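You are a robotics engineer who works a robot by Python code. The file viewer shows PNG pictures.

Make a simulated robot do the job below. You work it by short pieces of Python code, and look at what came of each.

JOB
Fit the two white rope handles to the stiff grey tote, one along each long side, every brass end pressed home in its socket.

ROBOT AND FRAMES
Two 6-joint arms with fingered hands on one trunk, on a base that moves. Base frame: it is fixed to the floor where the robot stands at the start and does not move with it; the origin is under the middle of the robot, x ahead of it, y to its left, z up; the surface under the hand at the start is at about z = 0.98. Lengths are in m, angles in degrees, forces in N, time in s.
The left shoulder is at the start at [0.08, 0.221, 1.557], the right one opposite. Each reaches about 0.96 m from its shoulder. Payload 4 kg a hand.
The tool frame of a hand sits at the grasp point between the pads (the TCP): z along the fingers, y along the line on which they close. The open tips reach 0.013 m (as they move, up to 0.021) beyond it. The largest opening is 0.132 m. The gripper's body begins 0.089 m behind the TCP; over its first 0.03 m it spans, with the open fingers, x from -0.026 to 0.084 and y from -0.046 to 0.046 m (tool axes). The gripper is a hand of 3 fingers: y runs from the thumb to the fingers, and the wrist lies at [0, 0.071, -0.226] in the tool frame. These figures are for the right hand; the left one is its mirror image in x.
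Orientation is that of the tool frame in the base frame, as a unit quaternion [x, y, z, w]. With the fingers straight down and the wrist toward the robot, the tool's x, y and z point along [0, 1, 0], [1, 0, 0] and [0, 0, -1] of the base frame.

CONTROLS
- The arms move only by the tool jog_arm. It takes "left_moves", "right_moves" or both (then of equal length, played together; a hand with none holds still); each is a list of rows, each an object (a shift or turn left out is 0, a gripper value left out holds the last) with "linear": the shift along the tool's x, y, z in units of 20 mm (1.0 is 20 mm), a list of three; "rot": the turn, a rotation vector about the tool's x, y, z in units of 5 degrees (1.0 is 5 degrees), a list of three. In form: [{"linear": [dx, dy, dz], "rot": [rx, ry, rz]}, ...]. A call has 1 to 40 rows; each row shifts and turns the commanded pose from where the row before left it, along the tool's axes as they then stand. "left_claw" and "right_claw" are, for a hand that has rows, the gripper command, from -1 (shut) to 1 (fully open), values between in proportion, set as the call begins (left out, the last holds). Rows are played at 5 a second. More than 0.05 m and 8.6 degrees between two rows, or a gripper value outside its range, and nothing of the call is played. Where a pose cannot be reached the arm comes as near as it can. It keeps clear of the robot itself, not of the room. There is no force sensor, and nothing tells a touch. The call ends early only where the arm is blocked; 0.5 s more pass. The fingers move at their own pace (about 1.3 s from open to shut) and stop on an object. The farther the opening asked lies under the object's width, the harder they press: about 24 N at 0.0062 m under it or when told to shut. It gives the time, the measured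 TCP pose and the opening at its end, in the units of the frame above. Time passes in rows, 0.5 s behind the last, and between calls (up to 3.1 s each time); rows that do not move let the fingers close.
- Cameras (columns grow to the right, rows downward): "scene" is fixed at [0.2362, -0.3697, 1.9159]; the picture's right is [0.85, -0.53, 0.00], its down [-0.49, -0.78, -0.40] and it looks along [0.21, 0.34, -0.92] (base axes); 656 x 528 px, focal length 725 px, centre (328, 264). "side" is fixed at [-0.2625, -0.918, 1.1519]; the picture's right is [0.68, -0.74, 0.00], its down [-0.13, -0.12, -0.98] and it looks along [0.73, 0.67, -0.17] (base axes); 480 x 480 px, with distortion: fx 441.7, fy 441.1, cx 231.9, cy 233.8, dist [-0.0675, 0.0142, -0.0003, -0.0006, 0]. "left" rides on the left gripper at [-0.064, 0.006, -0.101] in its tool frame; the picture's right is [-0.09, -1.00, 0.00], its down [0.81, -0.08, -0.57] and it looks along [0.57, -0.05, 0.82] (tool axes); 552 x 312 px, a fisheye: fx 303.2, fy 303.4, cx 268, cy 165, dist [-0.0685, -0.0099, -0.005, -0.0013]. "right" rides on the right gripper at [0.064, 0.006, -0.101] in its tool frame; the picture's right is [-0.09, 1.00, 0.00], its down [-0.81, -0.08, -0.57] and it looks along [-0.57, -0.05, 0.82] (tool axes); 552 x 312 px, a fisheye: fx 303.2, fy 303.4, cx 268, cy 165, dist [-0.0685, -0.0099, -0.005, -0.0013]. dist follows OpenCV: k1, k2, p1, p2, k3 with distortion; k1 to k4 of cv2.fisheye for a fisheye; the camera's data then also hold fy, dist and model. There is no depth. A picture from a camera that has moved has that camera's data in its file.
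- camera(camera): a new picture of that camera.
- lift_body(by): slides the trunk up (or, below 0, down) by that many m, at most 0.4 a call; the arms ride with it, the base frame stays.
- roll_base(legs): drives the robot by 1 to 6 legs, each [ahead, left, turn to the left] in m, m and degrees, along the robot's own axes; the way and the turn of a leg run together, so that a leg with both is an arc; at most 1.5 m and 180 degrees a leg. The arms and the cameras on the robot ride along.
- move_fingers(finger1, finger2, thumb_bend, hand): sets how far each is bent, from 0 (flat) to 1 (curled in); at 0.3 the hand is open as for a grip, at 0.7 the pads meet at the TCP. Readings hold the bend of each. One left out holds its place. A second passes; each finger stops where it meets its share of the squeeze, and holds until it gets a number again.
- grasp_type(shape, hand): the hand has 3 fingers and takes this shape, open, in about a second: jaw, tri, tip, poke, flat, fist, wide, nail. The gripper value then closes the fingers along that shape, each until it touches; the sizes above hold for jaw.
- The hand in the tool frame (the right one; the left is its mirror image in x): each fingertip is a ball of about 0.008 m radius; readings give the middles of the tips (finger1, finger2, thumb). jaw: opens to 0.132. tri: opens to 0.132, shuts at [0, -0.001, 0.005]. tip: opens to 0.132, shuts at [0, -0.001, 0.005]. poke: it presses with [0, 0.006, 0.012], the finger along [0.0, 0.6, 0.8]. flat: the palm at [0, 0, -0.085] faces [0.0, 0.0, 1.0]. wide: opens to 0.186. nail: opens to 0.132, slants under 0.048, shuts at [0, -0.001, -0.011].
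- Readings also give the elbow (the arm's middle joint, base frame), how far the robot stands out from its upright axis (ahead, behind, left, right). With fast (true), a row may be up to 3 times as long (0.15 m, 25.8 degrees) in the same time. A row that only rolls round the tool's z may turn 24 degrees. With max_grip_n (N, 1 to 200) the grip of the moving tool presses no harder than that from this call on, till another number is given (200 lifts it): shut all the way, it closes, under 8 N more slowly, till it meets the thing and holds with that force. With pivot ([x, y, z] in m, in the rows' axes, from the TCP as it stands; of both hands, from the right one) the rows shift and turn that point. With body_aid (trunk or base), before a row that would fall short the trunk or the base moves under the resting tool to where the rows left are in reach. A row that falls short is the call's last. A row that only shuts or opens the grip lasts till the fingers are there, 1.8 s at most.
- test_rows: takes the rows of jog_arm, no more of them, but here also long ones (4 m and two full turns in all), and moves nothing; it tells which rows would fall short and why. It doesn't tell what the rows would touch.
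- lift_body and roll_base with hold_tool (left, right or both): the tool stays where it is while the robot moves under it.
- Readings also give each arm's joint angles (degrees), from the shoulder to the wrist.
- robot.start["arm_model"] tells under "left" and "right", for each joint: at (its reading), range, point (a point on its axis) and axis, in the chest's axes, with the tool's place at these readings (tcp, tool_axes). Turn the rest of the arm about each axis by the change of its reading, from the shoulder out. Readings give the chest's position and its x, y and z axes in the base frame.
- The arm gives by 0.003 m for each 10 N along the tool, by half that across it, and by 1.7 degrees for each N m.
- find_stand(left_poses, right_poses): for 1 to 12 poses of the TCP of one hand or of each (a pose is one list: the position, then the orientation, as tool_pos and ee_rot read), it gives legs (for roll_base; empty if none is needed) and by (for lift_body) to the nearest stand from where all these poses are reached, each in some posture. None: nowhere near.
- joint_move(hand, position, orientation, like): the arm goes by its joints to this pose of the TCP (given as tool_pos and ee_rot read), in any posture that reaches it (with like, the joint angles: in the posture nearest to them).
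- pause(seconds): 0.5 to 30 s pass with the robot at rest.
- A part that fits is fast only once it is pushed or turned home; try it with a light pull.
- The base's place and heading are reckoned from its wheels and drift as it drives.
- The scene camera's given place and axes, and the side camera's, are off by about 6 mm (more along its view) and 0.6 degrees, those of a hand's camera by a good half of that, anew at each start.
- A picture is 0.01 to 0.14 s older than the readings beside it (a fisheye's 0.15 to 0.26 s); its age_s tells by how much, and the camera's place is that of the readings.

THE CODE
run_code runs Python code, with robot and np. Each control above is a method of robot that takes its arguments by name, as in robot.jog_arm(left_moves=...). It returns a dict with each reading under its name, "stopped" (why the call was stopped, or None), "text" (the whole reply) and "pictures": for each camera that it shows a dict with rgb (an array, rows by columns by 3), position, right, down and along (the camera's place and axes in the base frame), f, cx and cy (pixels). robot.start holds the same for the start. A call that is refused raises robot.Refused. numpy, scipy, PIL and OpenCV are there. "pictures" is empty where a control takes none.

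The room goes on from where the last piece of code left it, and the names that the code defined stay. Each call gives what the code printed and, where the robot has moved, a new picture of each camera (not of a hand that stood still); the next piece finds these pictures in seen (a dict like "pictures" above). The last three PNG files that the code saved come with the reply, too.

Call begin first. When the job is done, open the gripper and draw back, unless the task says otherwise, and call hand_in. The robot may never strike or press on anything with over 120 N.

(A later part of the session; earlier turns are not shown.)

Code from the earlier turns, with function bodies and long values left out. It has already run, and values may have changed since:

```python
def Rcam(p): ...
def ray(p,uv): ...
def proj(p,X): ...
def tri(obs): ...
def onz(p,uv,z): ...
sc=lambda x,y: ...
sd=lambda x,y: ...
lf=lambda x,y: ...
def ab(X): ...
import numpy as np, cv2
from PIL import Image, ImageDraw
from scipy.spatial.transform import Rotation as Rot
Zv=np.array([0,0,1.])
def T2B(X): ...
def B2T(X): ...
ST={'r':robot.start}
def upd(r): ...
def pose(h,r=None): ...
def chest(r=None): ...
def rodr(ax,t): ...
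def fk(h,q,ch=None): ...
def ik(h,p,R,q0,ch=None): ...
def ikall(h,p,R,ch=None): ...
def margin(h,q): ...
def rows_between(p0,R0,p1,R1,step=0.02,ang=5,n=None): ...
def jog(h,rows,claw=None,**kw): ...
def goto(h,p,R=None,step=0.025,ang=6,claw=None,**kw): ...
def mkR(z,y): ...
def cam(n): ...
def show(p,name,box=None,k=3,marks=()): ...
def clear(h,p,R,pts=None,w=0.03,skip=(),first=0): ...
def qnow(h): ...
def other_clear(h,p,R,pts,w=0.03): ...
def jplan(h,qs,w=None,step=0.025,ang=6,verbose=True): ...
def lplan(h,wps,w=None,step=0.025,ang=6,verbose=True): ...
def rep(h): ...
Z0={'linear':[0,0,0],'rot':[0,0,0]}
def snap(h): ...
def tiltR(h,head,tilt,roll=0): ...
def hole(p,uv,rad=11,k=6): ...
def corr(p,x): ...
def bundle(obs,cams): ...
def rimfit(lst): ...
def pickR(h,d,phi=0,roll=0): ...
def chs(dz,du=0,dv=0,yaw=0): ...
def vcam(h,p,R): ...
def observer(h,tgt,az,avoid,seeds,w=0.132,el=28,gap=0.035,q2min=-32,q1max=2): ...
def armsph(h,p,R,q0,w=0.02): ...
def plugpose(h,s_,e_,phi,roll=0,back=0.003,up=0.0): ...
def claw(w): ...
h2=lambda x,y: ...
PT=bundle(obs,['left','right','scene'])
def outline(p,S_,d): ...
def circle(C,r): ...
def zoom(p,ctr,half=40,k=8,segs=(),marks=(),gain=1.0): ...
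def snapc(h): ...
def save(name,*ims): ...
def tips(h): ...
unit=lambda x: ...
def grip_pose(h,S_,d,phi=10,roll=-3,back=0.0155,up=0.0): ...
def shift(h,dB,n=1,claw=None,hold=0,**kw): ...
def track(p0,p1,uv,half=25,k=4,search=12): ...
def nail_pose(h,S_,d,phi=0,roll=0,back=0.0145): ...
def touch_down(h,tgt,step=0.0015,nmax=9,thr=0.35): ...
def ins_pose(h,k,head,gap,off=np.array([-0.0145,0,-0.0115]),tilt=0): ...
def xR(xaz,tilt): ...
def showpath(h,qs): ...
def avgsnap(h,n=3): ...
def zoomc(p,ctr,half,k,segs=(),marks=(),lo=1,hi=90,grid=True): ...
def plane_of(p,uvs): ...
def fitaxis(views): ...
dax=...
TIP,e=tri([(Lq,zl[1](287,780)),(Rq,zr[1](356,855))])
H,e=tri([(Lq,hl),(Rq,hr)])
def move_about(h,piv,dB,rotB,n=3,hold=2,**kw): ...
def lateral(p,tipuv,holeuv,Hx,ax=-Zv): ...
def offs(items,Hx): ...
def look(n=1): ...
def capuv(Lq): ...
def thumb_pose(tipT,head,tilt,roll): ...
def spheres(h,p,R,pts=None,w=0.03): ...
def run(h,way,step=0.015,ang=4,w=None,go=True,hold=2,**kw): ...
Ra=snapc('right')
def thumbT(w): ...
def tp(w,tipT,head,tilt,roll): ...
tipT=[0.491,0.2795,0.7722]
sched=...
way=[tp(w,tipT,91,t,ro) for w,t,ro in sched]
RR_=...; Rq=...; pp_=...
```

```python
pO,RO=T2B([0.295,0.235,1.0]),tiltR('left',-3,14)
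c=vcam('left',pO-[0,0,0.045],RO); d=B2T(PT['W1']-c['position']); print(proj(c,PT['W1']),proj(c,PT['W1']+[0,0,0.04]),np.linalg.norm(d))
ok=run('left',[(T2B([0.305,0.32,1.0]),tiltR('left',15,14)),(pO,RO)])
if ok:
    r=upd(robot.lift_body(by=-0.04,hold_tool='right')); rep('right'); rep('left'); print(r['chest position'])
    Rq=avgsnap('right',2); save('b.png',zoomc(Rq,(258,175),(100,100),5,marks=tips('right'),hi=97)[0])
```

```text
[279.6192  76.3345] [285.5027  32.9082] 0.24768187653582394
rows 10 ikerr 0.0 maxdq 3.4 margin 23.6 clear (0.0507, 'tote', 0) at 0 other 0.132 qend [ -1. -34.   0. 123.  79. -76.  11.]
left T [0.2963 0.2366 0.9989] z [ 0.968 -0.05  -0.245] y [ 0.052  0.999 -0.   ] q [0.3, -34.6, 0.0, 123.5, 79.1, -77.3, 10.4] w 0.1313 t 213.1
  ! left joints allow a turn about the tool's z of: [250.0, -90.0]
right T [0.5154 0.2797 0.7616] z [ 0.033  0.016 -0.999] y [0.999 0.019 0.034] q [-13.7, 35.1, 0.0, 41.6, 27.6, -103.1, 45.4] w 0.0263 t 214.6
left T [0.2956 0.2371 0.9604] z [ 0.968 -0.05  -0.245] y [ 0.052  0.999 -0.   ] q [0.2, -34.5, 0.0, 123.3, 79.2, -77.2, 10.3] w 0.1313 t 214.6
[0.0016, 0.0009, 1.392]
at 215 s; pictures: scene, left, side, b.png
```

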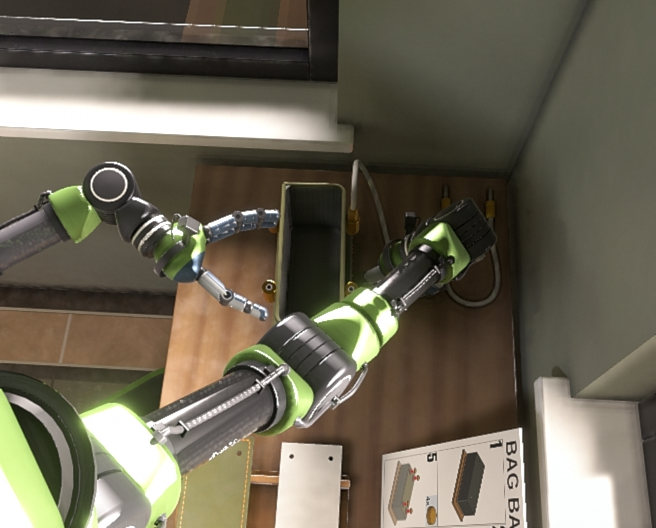

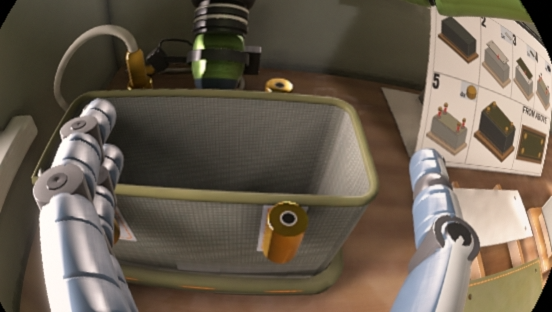

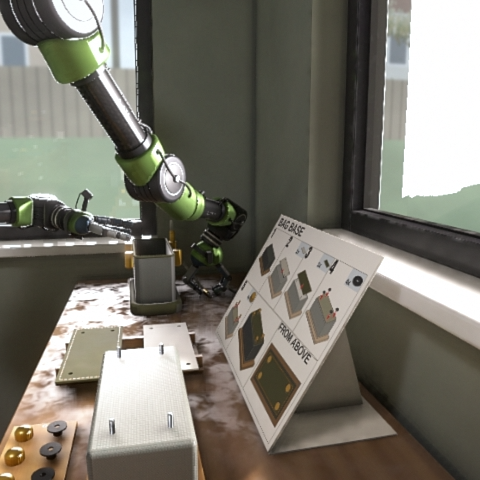

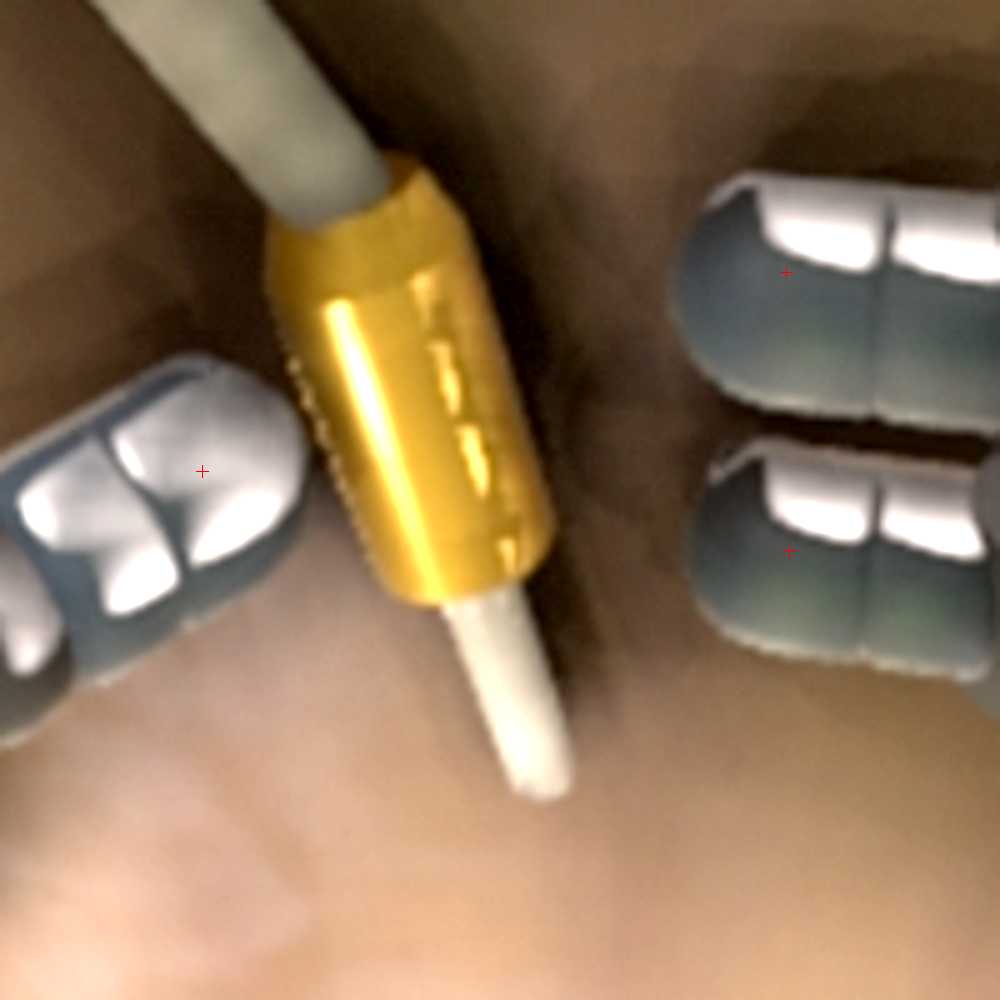

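```python
zm=zoomc(Rq,(258,175),(100,100),5)[1]
Xt=onz(Rq,zm(541,778),0.7685); Xr=onz(Rq,zm(368,250),0.7685); dB1=unit(Xt-Xr); print(B2T(Xt),B2T(Xr),np.linalg.norm(Xt-Xr),np.degrees(np.arctan2(*B2T(dB1)[[1,0]])))
SB1=Xr+0.027*dB1
pG,RG=nail_pose('right',SB1,dB1,back=0.0148)
pG=pG+0.0065*RG[:,1]; pG[2]=0.7605; print(B2T(pG))
run('right',[(pG,RG)],w=0.026,ang=3)
pp=touch_down('right',SB1-0.015*dB1,nmax=5)
save('a.png',zoomc(pp,(258,175),(100,100),5,outline(pp,SB1,dB1),marks=tips('right'),hi=97)[0])
```

```text
[0.5153 0.24   0.7685] [0.5072 0.2941 0.7685] 0.054691192388969016 -81.56020149589472
[0.5154 0.283  0.7605]
rows 3 ikerr 0.0 maxdq 6.2 margin 12.8 clear (0.003, 'table', 0) at 2 other 0.119 qend [ -14.   43.    0.   25.   24. -101.   36.]
right T [0.5155 0.284  0.7607] z [ 0.004  0.    -1.   ] y [0.99  0.142 0.004] q [-14.3, 40.8, 0.0, 31.0, 24.7, -103.1, 38.2] w 0.0263 t 215.7
  ! right joints allow a turn about the tool's z of: [130.0, -10.0]
[0.5166 0.2832 0.7587] moved 0.55 [-0.25  1.25] 0.985 [[0.0124, 0.0211, -0.0109], [-0.013, 0.0214, -0.0099], [0.0006, -0.022, -0.0122]] 0.0264
[0.5156 0.2831 0.7585] moved 0.37 [1. 1.] 0.969 [[0.0124, 0.0211, -0.0109], [-0.013, 0.0214, -0.0099], [0.0006, -0.022, -0.0122]] 0.0266
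at 217 s; pictures: scene, right, side, a.png
```

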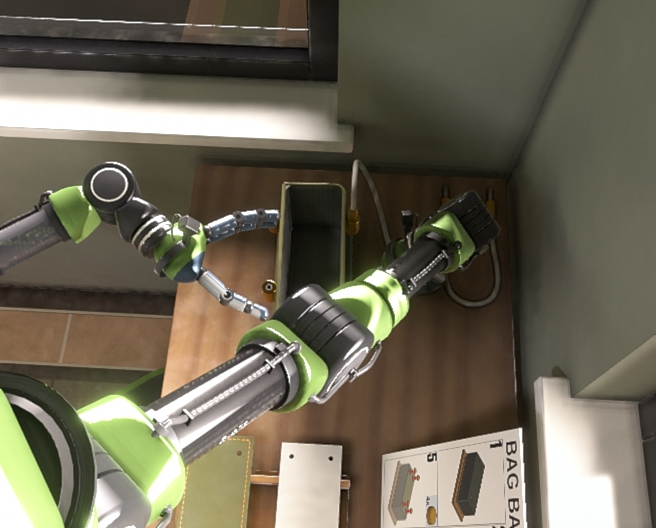

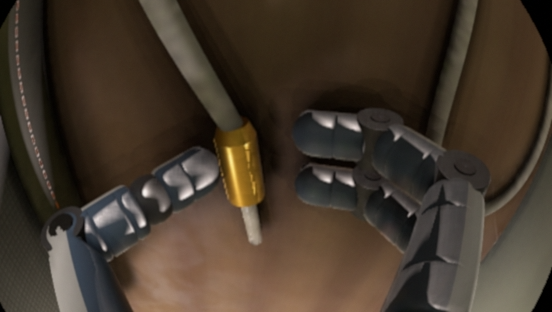

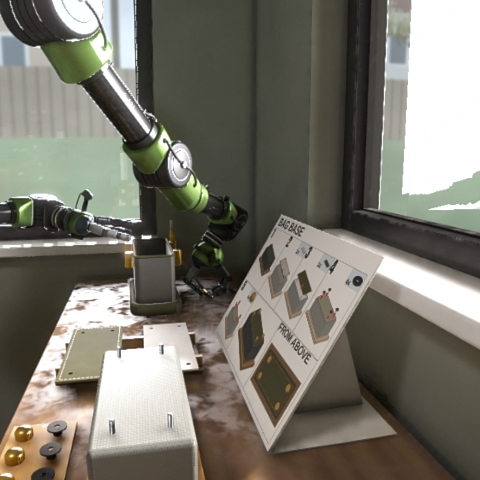

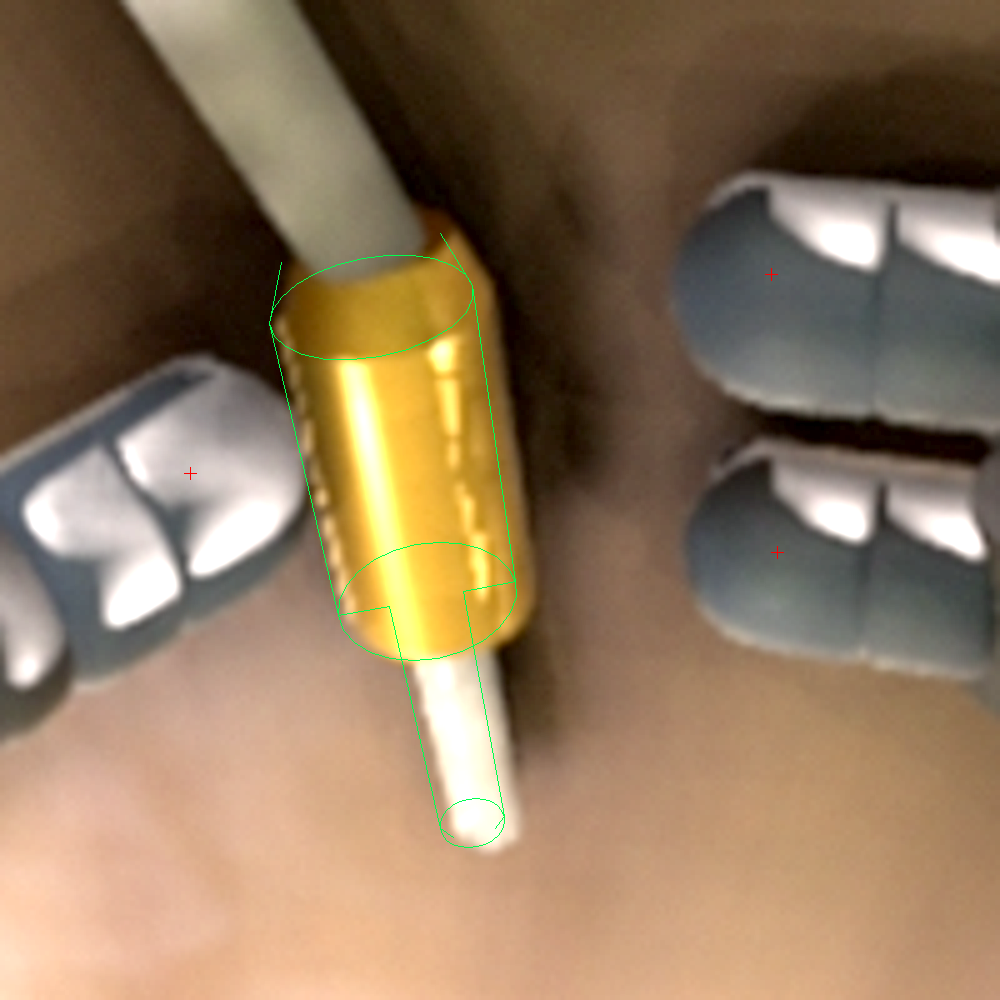

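```python
shift('right',np.array([0,0,-0.0003])+0.001*dB1,1)
r=jog('right',[Z0]*5,claw=-1,max_grip_n=5); print(r['right_grip_width'],r['right_fingertips']); p1=snapc('right')
r=shift('right',[0,0,0.016],2,hold=2); print(r['right_grip_width'],r['right_fingertips']); p2=snapc('right')
r=jog('right',[Z0]*4,claw=-1,max_grip_n=12); print(r['right_grip_width'],r['right_fingertips']); p3=snapc('right'); rep('right')
save('a.png',*[zoom(q,(258,175),70,4,gain=1.3)[0] for q in (p1,p2,p3)])
```

```text
0.0118 [[0.0119, 0.0133, -0.011], [-0.0121, 0.0127, -0.0102], [0.0002, -0.0148, -0.0123]]
0.0118 [[0.0119, 0.0133, -0.011], [-0.0121, 0.0127, -0.0102], [0.0002, -0.0148, -0.0123]]
0.0113 [[0.0119, 0.0133, -0.011], [-0.0114, 0.0128, -0.0113], [0.0006, -0.0142, -0.0137]]
right T [0.5157 0.2816 0.7729] z [ 0.004  0.    -1.   ] y [0.99  0.142 0.004] q [-14.3, 38.5, 0.0, 37.6, 25.1, -107.0, 40.1] w 0.0113 t 221.4
  ! right joints allow a turn about the tool's z of: [130.0, -210.0]
at 221 s; pictures: scene, right, side, a.png
```

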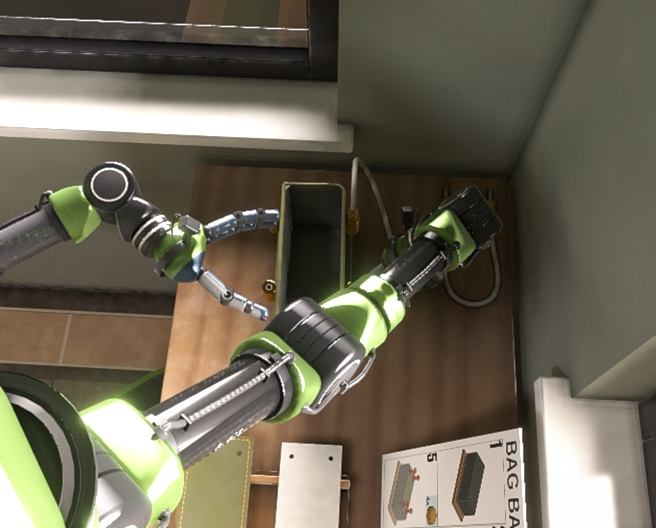

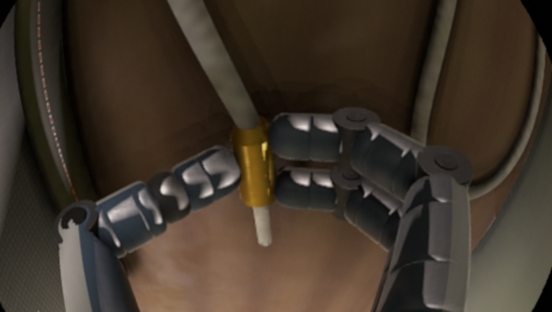

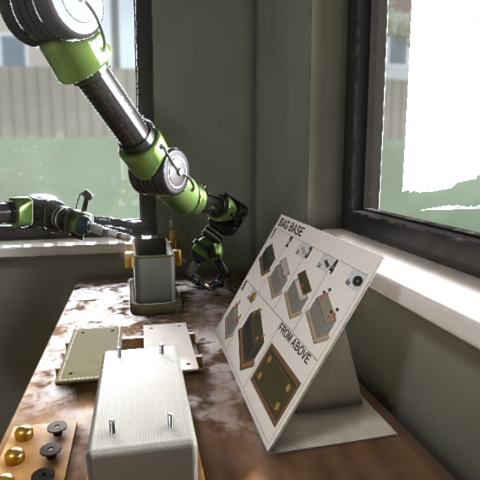

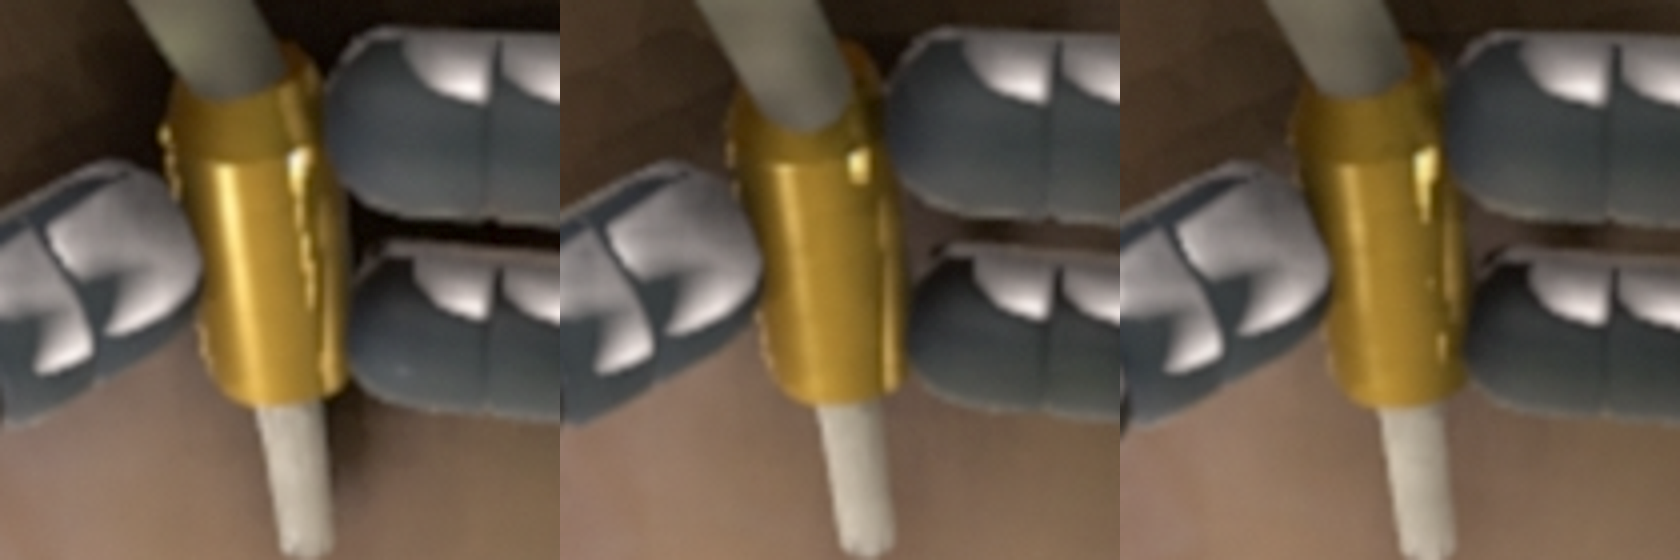

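```python
way=[(T2B([0.518,0.28,0.80]),xR(95,80)),(T2B([0.52,0.27,0.90]),xR(85,55)),(T2B([0.51,0.26,1.0]),xR(75,25)),(T2B([0.49,0.24,1.06]),xR(72,5))]
if run('right',way,step=0.012,ang=4,hold=4):
    Lq=snapc('left'); Sd=snapc('side'); show(Lq,'b.png',k=2); show(Sd,'c.png',box=(110,140,330,340),k=4)
```

```text
rows 27 ikerr 0.0 maxdq 6.3 margin 2.1 clear (0.0238, 'table', 4) at 0 other 0.115 qend [  8.  -6.   0. 114.  85. -88.  21.]
right T [0.4904 0.2399 1.0617] z [ 0.305  0.948 -0.089] y [ 0.952 -0.306 -0.003] q [7.4, -6.5, 0.0, 114.3, 85.3, -87.7, 21.6] w 0.0112 t 227.8
  ! right joints allow a turn about the tool's z of: [120.0, -190.0]
at 228 s; pictures: scene, right, side, b.png, c.png
```

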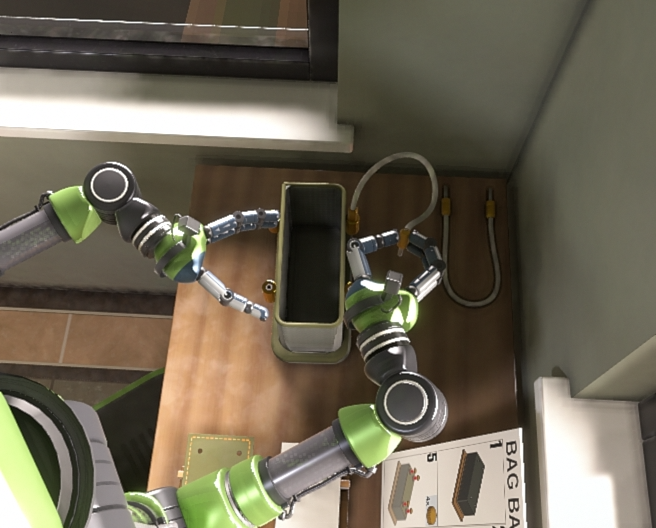

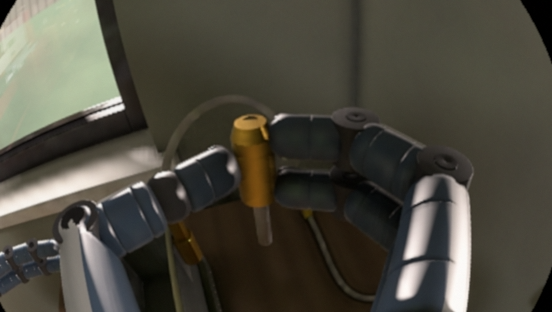

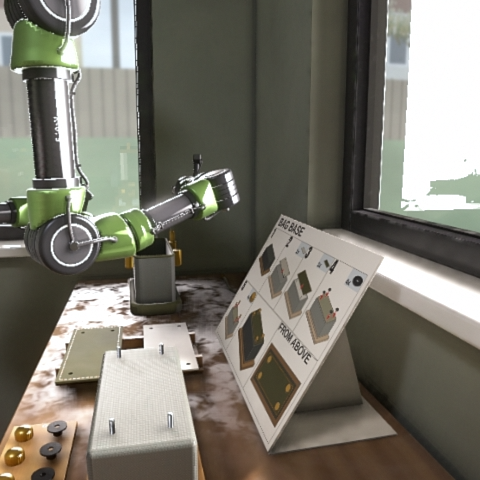

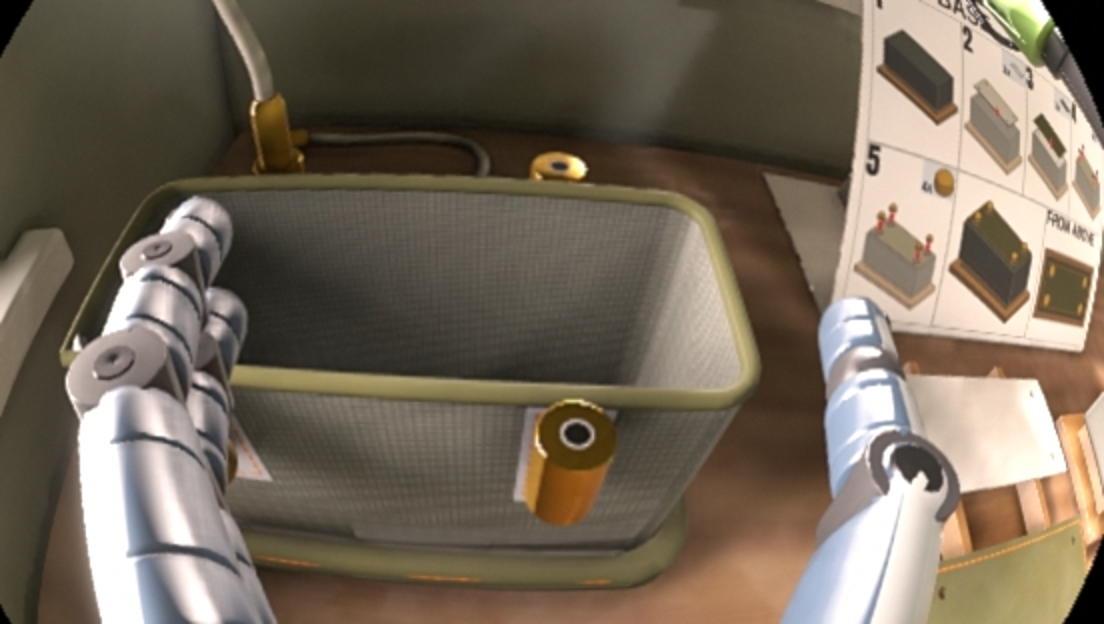

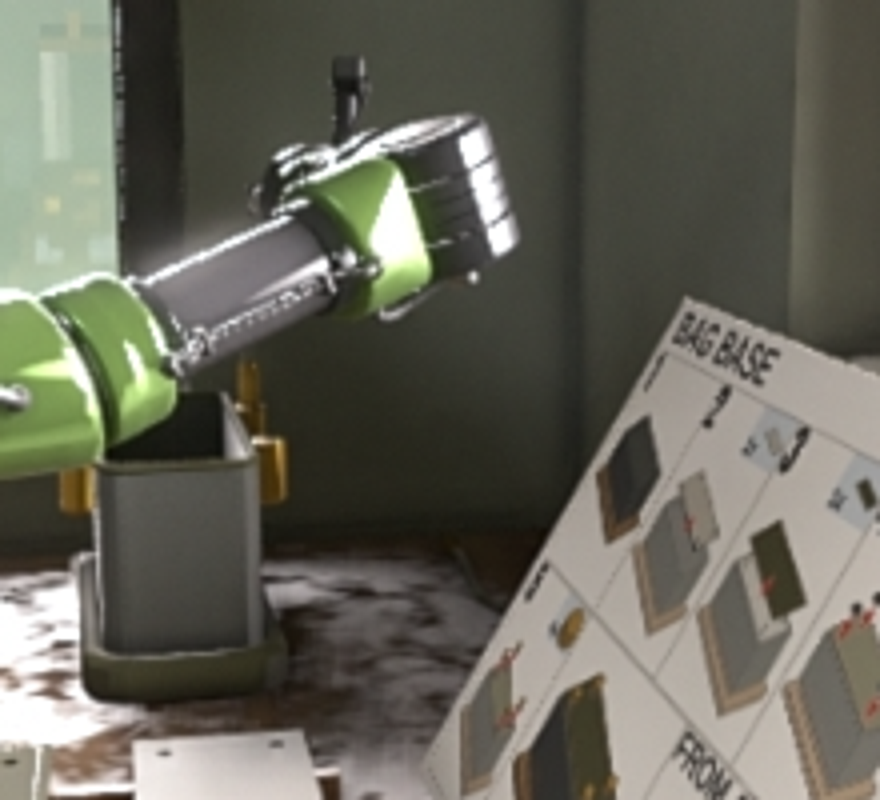

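```python
offS=np.array([-0.0135,-0.0005,-0.011])
pH,RH=ins_pose('right','W1',73,0.048,off=offS)
p0,R0=ins_pose('right','W1',73,0.010,off=offS)
run('right',[(T2B([0.45,0.23,1.0]),xR(73,2)),(pH,RH),(p0,R0)],go=False)
if run('right',[(T2B([0.45,0.23,1.0]),xR(73,2)),(pH,RH)],step=0.01,hold=4):
    Lq=avgsnap('left'); Rq=avgsnap('right')
    p,R=pose('right'); S_=p+R@offS; d_=-R[:,0]
    zl=zoomc(Lq,S_+0.012*d_,(35,50),10,hi=92); zr=zoomc(Rq,(258,200),(50,100),5,hi=92)
    save('a.png',zl[0],zr[0]); show(Lq,'b.png',k=2)
```

```text
rows 11 ikerr 0.0 maxdq 3.2 margin 27.5 clear (0.0047, 'sW1', 4) at 10 other 0.048 qend [  4. -15.   0.  97.  91. -84.  -8.]
rows 12 ikerr 0.0 maxdq 2.1 margin 27.3 clear (0.0364, 'tote', 12) at 11 other 0.05 qend [  4. -16.   0. 104.  90. -84.  -1.]
right T [0.4247 0.2298 0.9705] z [ 0.294  0.956 -0.006] y [ 0.956 -0.294  0.001] q [3.9, -16.1, 0.0, 104.6, 89.9, -83.5, -1.3] w 0.0112 t 231.1
  ! right joints allow a turn about the tool's z of: [100.0, -220.0]
at 231 s; pictures: scene, right, side, a.png, b.png
```

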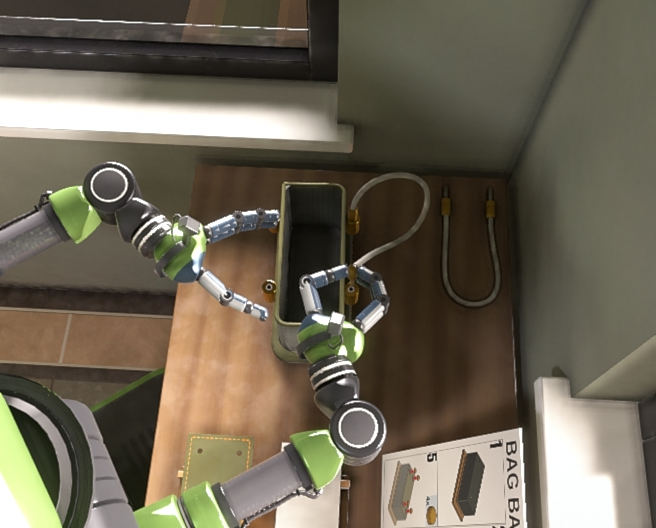

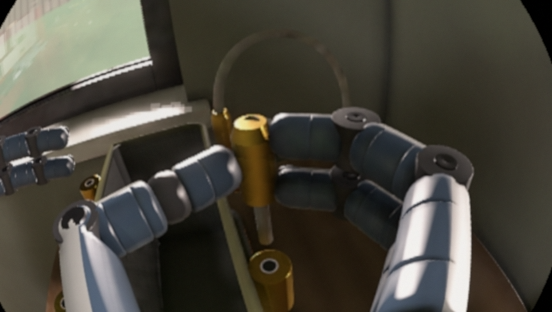

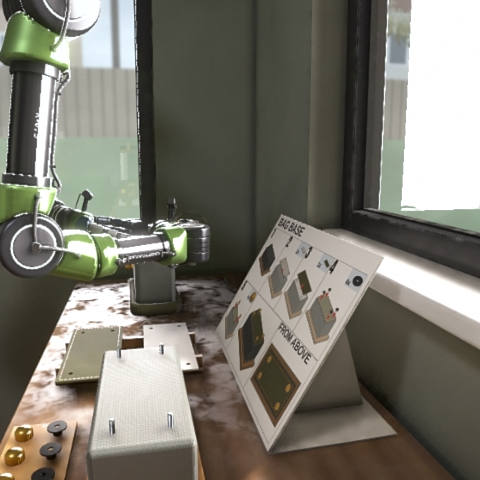

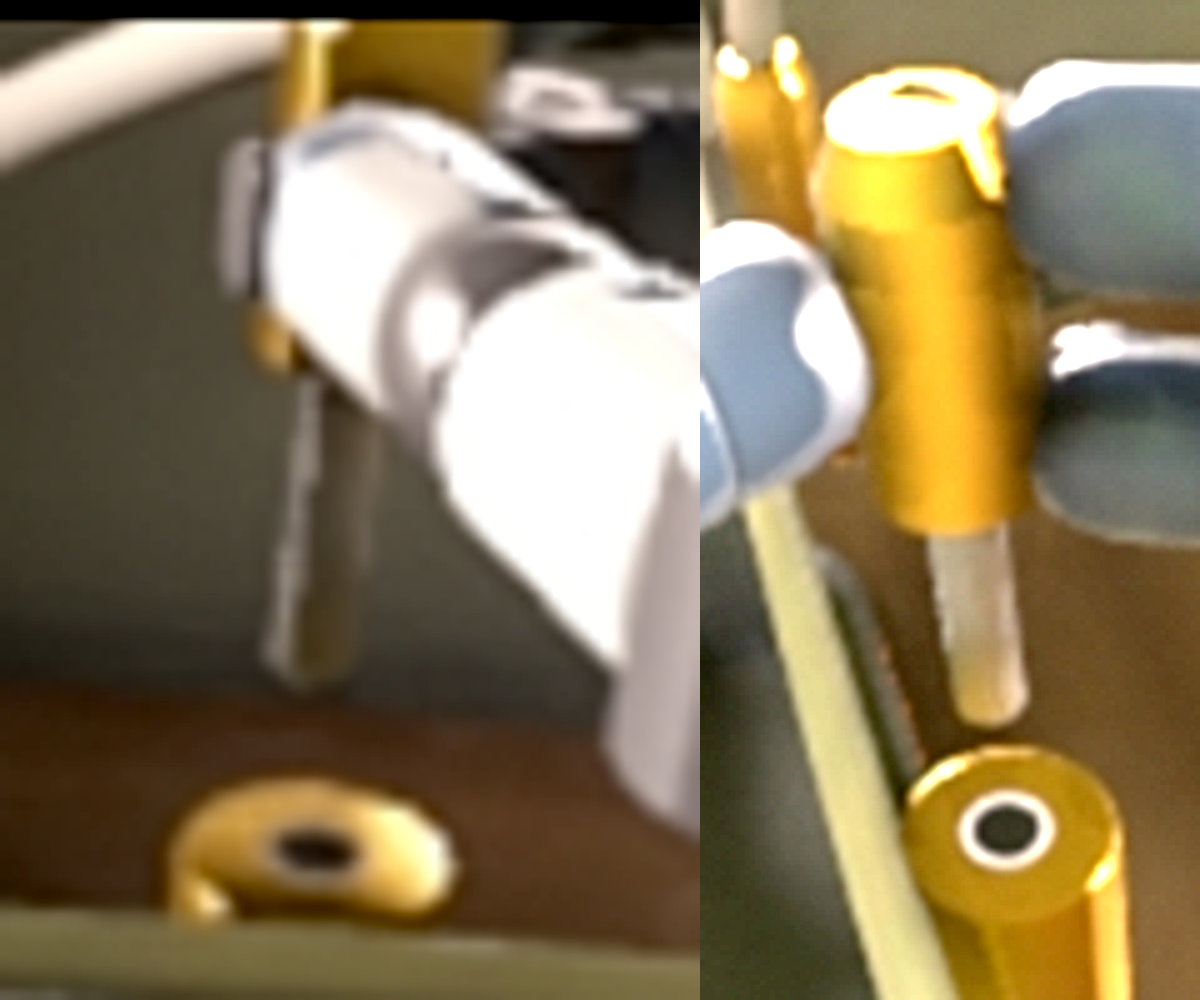

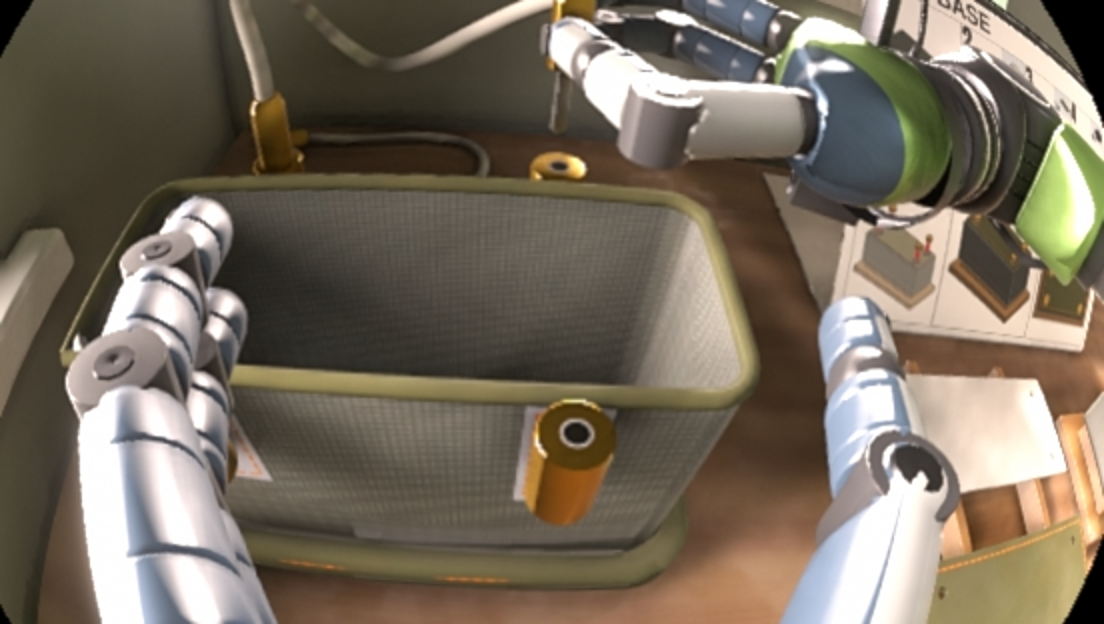

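```python
def fit_and_approach(h,Lq,Rq,Lpts,Ltip,Rpts,Rtip,key,gain=0.9,gap=0.005):
    global H,TIP,dax,tipT
    dax=fitaxis([(Lq,Lpts),(Rq,Rpts)]); TIP,e=tri([(Lq,Ltip),(Rq,Rtip)]); p,R=pose(h)
    print('axis T',B2T(dax),'tool',R.T@dax,'tip',B2T(TIP),e,'tool',R.T@(TIP-p))
    def hh(q):
        uv=proj(q,PT[key]); c,sz=hole(q,uv); return c
    hl,hr=hh(Lq),hh(Rq); H,e=tri([(Lq,hl),(Rq,hr)]); print('hole',B2T(H),e,'to go',B2T(H-TIP),hl,hr)
    tipT=R.T@(TIP-p); rv=np.cross(dax,-Zv)*gain; print('turn deg',np.degrees(np.linalg.norm(rv)))
    assert np.degrees(np.linalg.norm(rv))<10 and np.linalg.norm((H-TIP)[:2])<0.008
    move_about(h,TIP,H-TIP+[0,0,gap],rv,n=5,hold=3); rep(h)
fit_and_approach('right',Lq,Rq,[zl[1](391,60),zl[1](337,440),zl[1](310,640)],zl[1](307,668),[zr[1](218,200),zr[1](257,480),zr[1](271.5,550),zr[1](286.5,680)],zr[1](290,698),'W1')
tipR=zr[1](290,698)
def closeup():
    Lq=avgsnap('left'); Rq=avgsnap('right')
    zl=zoomc(Lq,H+[0,0,0.01],(28,40),12,hi=92); zr=zoomc(Rq,tipR,(35,48),10,hi=92); save('a.png',zl[0],zr[0]); return Lq,Rq,zl,zr
Lq,Rq,zl,zr=closeup()
```

```text
axis T [-0.0017  0.0087 -1.    ] tool [-0.9999 -0.0049  0.0141] tip [0.4224 0.2214 0.9283] [0.0004 0.0004] tool [-0.0422  0.0003 -0.0084]
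hole [0.4215 0.2184 0.9113] [0.0006 0.0006] to go [-0.001 -0.003 -0.017] [279.5595  82.5995] [268.8012 265.5303]
turn deg 0.4564701553852468
right T [0.424  0.2269 0.9598] z [ 0.294  0.956 -0.006] y [ 0.956 -0.294  0.001] q [4.4, -16.3, 0.0, 102.8, 90.2, -84.0, -3.3] w 0.0112 t 232.8
  ! right joints allow a turn about the tool's z of: [100.0, -220.0]
at 233 s; pictures: scene, right, side, a.png
```

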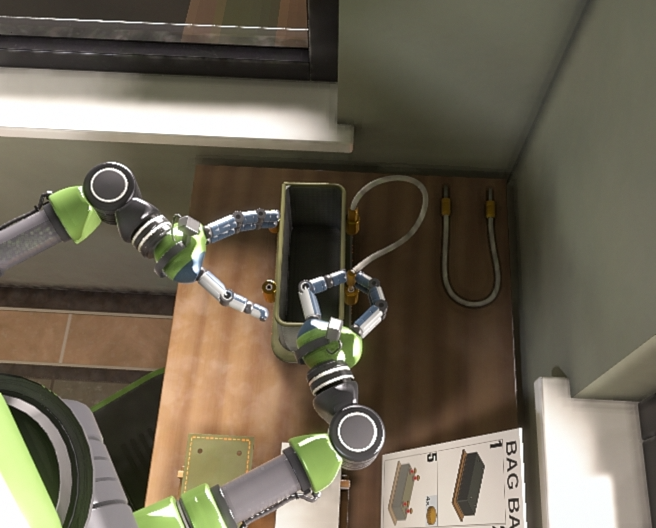

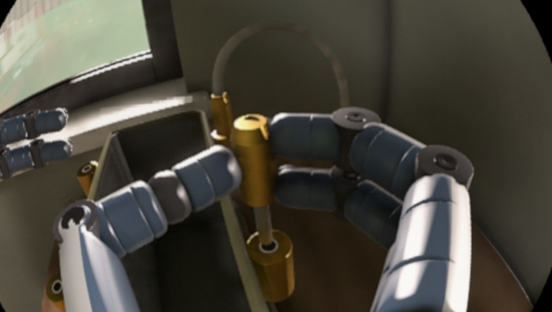

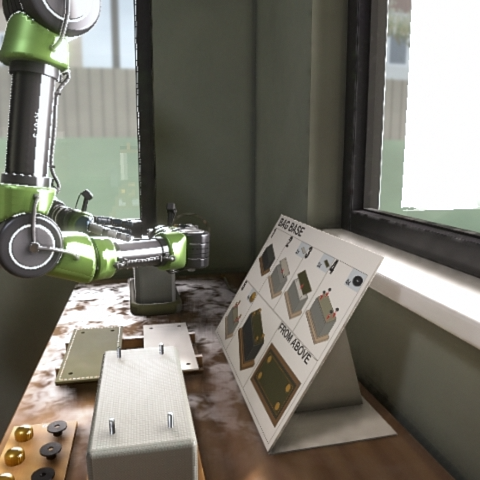

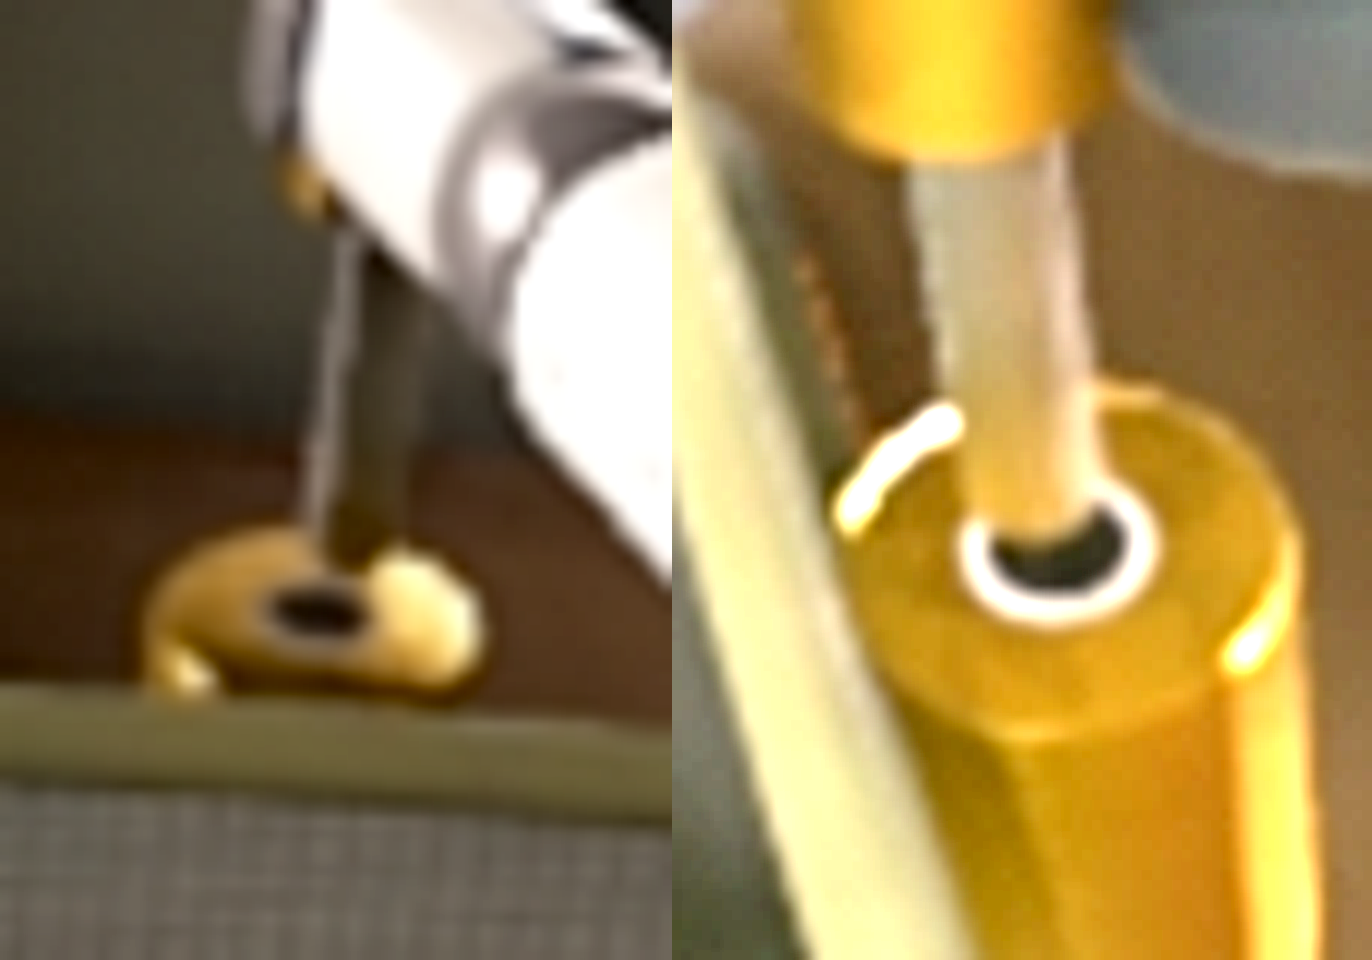

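```python
dd=offs([(Lq,zl[1](355,500),zl[1](318,612)),(Rq,zr[1](357,450),zr[1](386,548))],H)
shift('right',dd+[0,0,-0.001],2,hold=2); rep('right')
Lq,Rq,zl,zr=closeup()
```

```text
lateral errs mm [ 1.43 -0.65] move T mm [0.91 1.31 0.  ]
right T [0.4257 0.2282 0.9597] z [ 0.294  0.956 -0.006] y [ 0.956 -0.294  0.001] q [4.2, -16.0, 0.0, 102.5, 90.2, -83.8, -3.5] w 0.0112 t 233.7
  ! right joints allow a turn about the tool's z of: [100.0, -220.0]
at 234 s; pictures: scene, side, a.png
```

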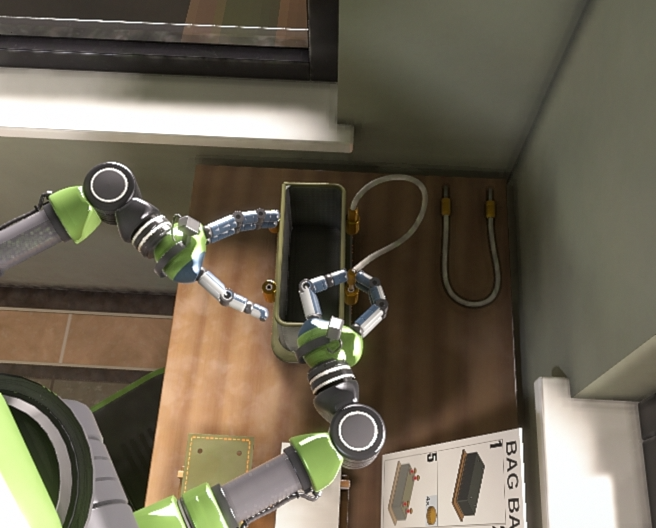

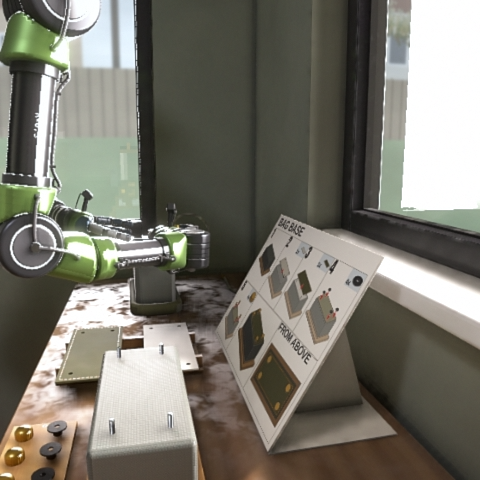

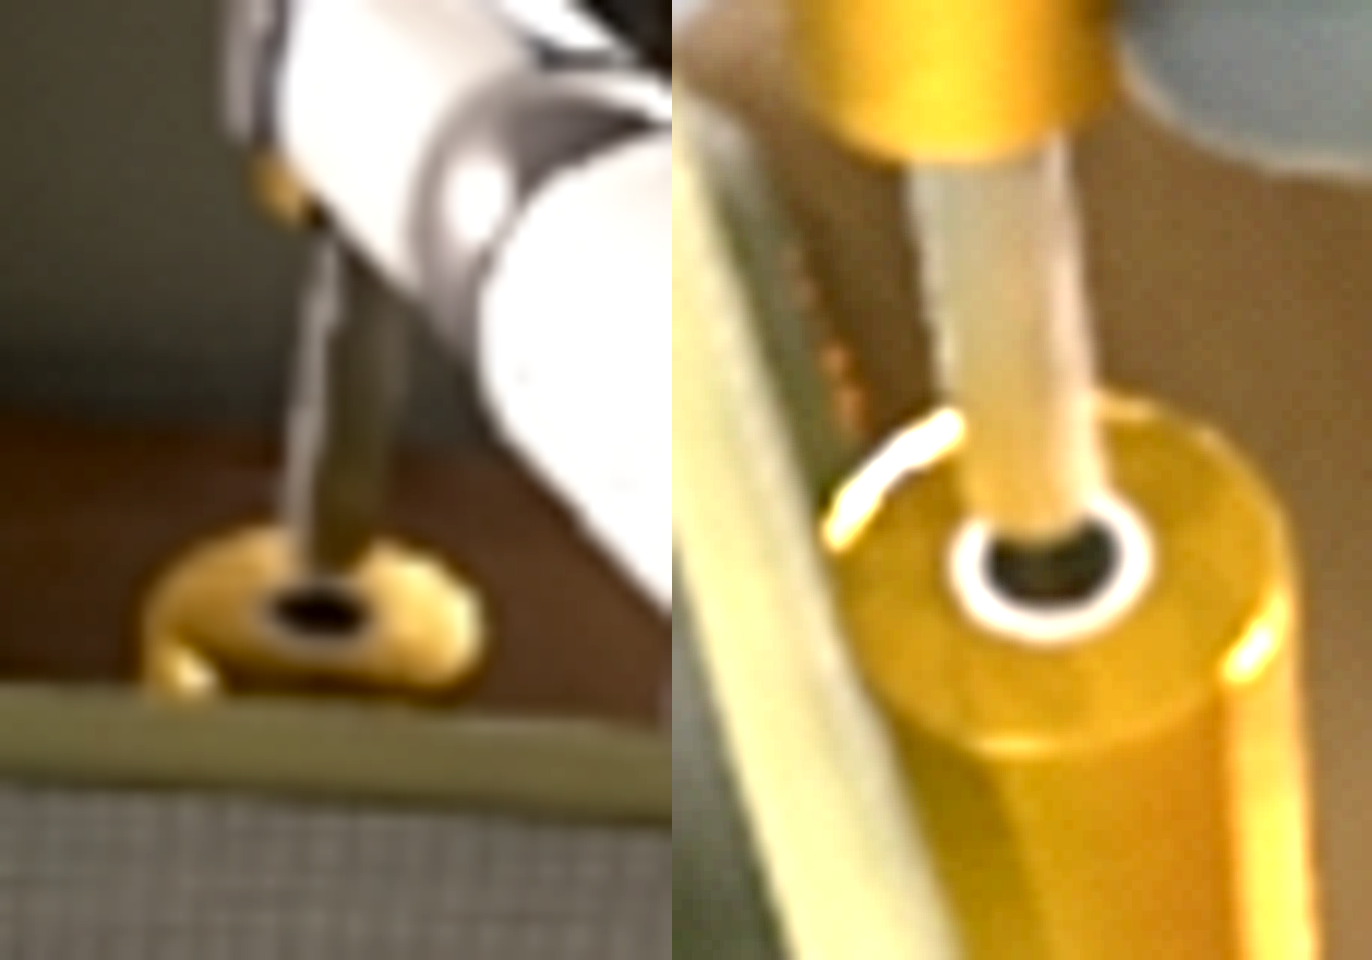

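```python
dd=offs([(Lq,zl[1](334,500),zl[1](318,612)),(Rq,zr[1](358,450),zr[1](380,562))],H)
ims=[]
for i,dz in enumerate((0.004,0.004,0.005,0.005)):
    shift('right',np.array([0,0,-dz])+(dd if i==0 else 0),2,hold=1); Lq,Rq,im=look(); ims.append(im); print(B2T(pose('right')[0]),ST['r']['right_grip_width'],ST['r']['right_fingertips'])
save('a.png',*ims); show(Lq,'b.png',k=2)
```

```text
lateral errs mm [ 0.05 -0.22] move T mm [0.23 0.02 0.  ]
[0.4255 0.2286 0.9533] 0.0112 [[0.0119, 0.0133, -0.011], [-0.0114, 0.0128, -0.0113], [0.0006, -0.0142, -0.0137]]
[0.426  0.2264 0.9498] 0.0114 [[0.0119, 0.0133, -0.011], [-0.0114, 0.0128, -0.0113], [0.0006, -0.0142, -0.0137]]
[0.4266 0.229  0.9439] 0.0114 [[0.0119, 0.0133, -0.011], [-0.0122, 0.0116, -0.0103], [0.0006, -0.0142, -0.0137]]
[0.4272 0.2284 0.9434] 0.0114 [[0.0119, 0.0133, -0.011], [-0.0122, 0.0116, -0.0103], [0.0006, -0.0142, -0.0137]]
at 238 s; pictures: scene, right, side, a.png, b.png
```

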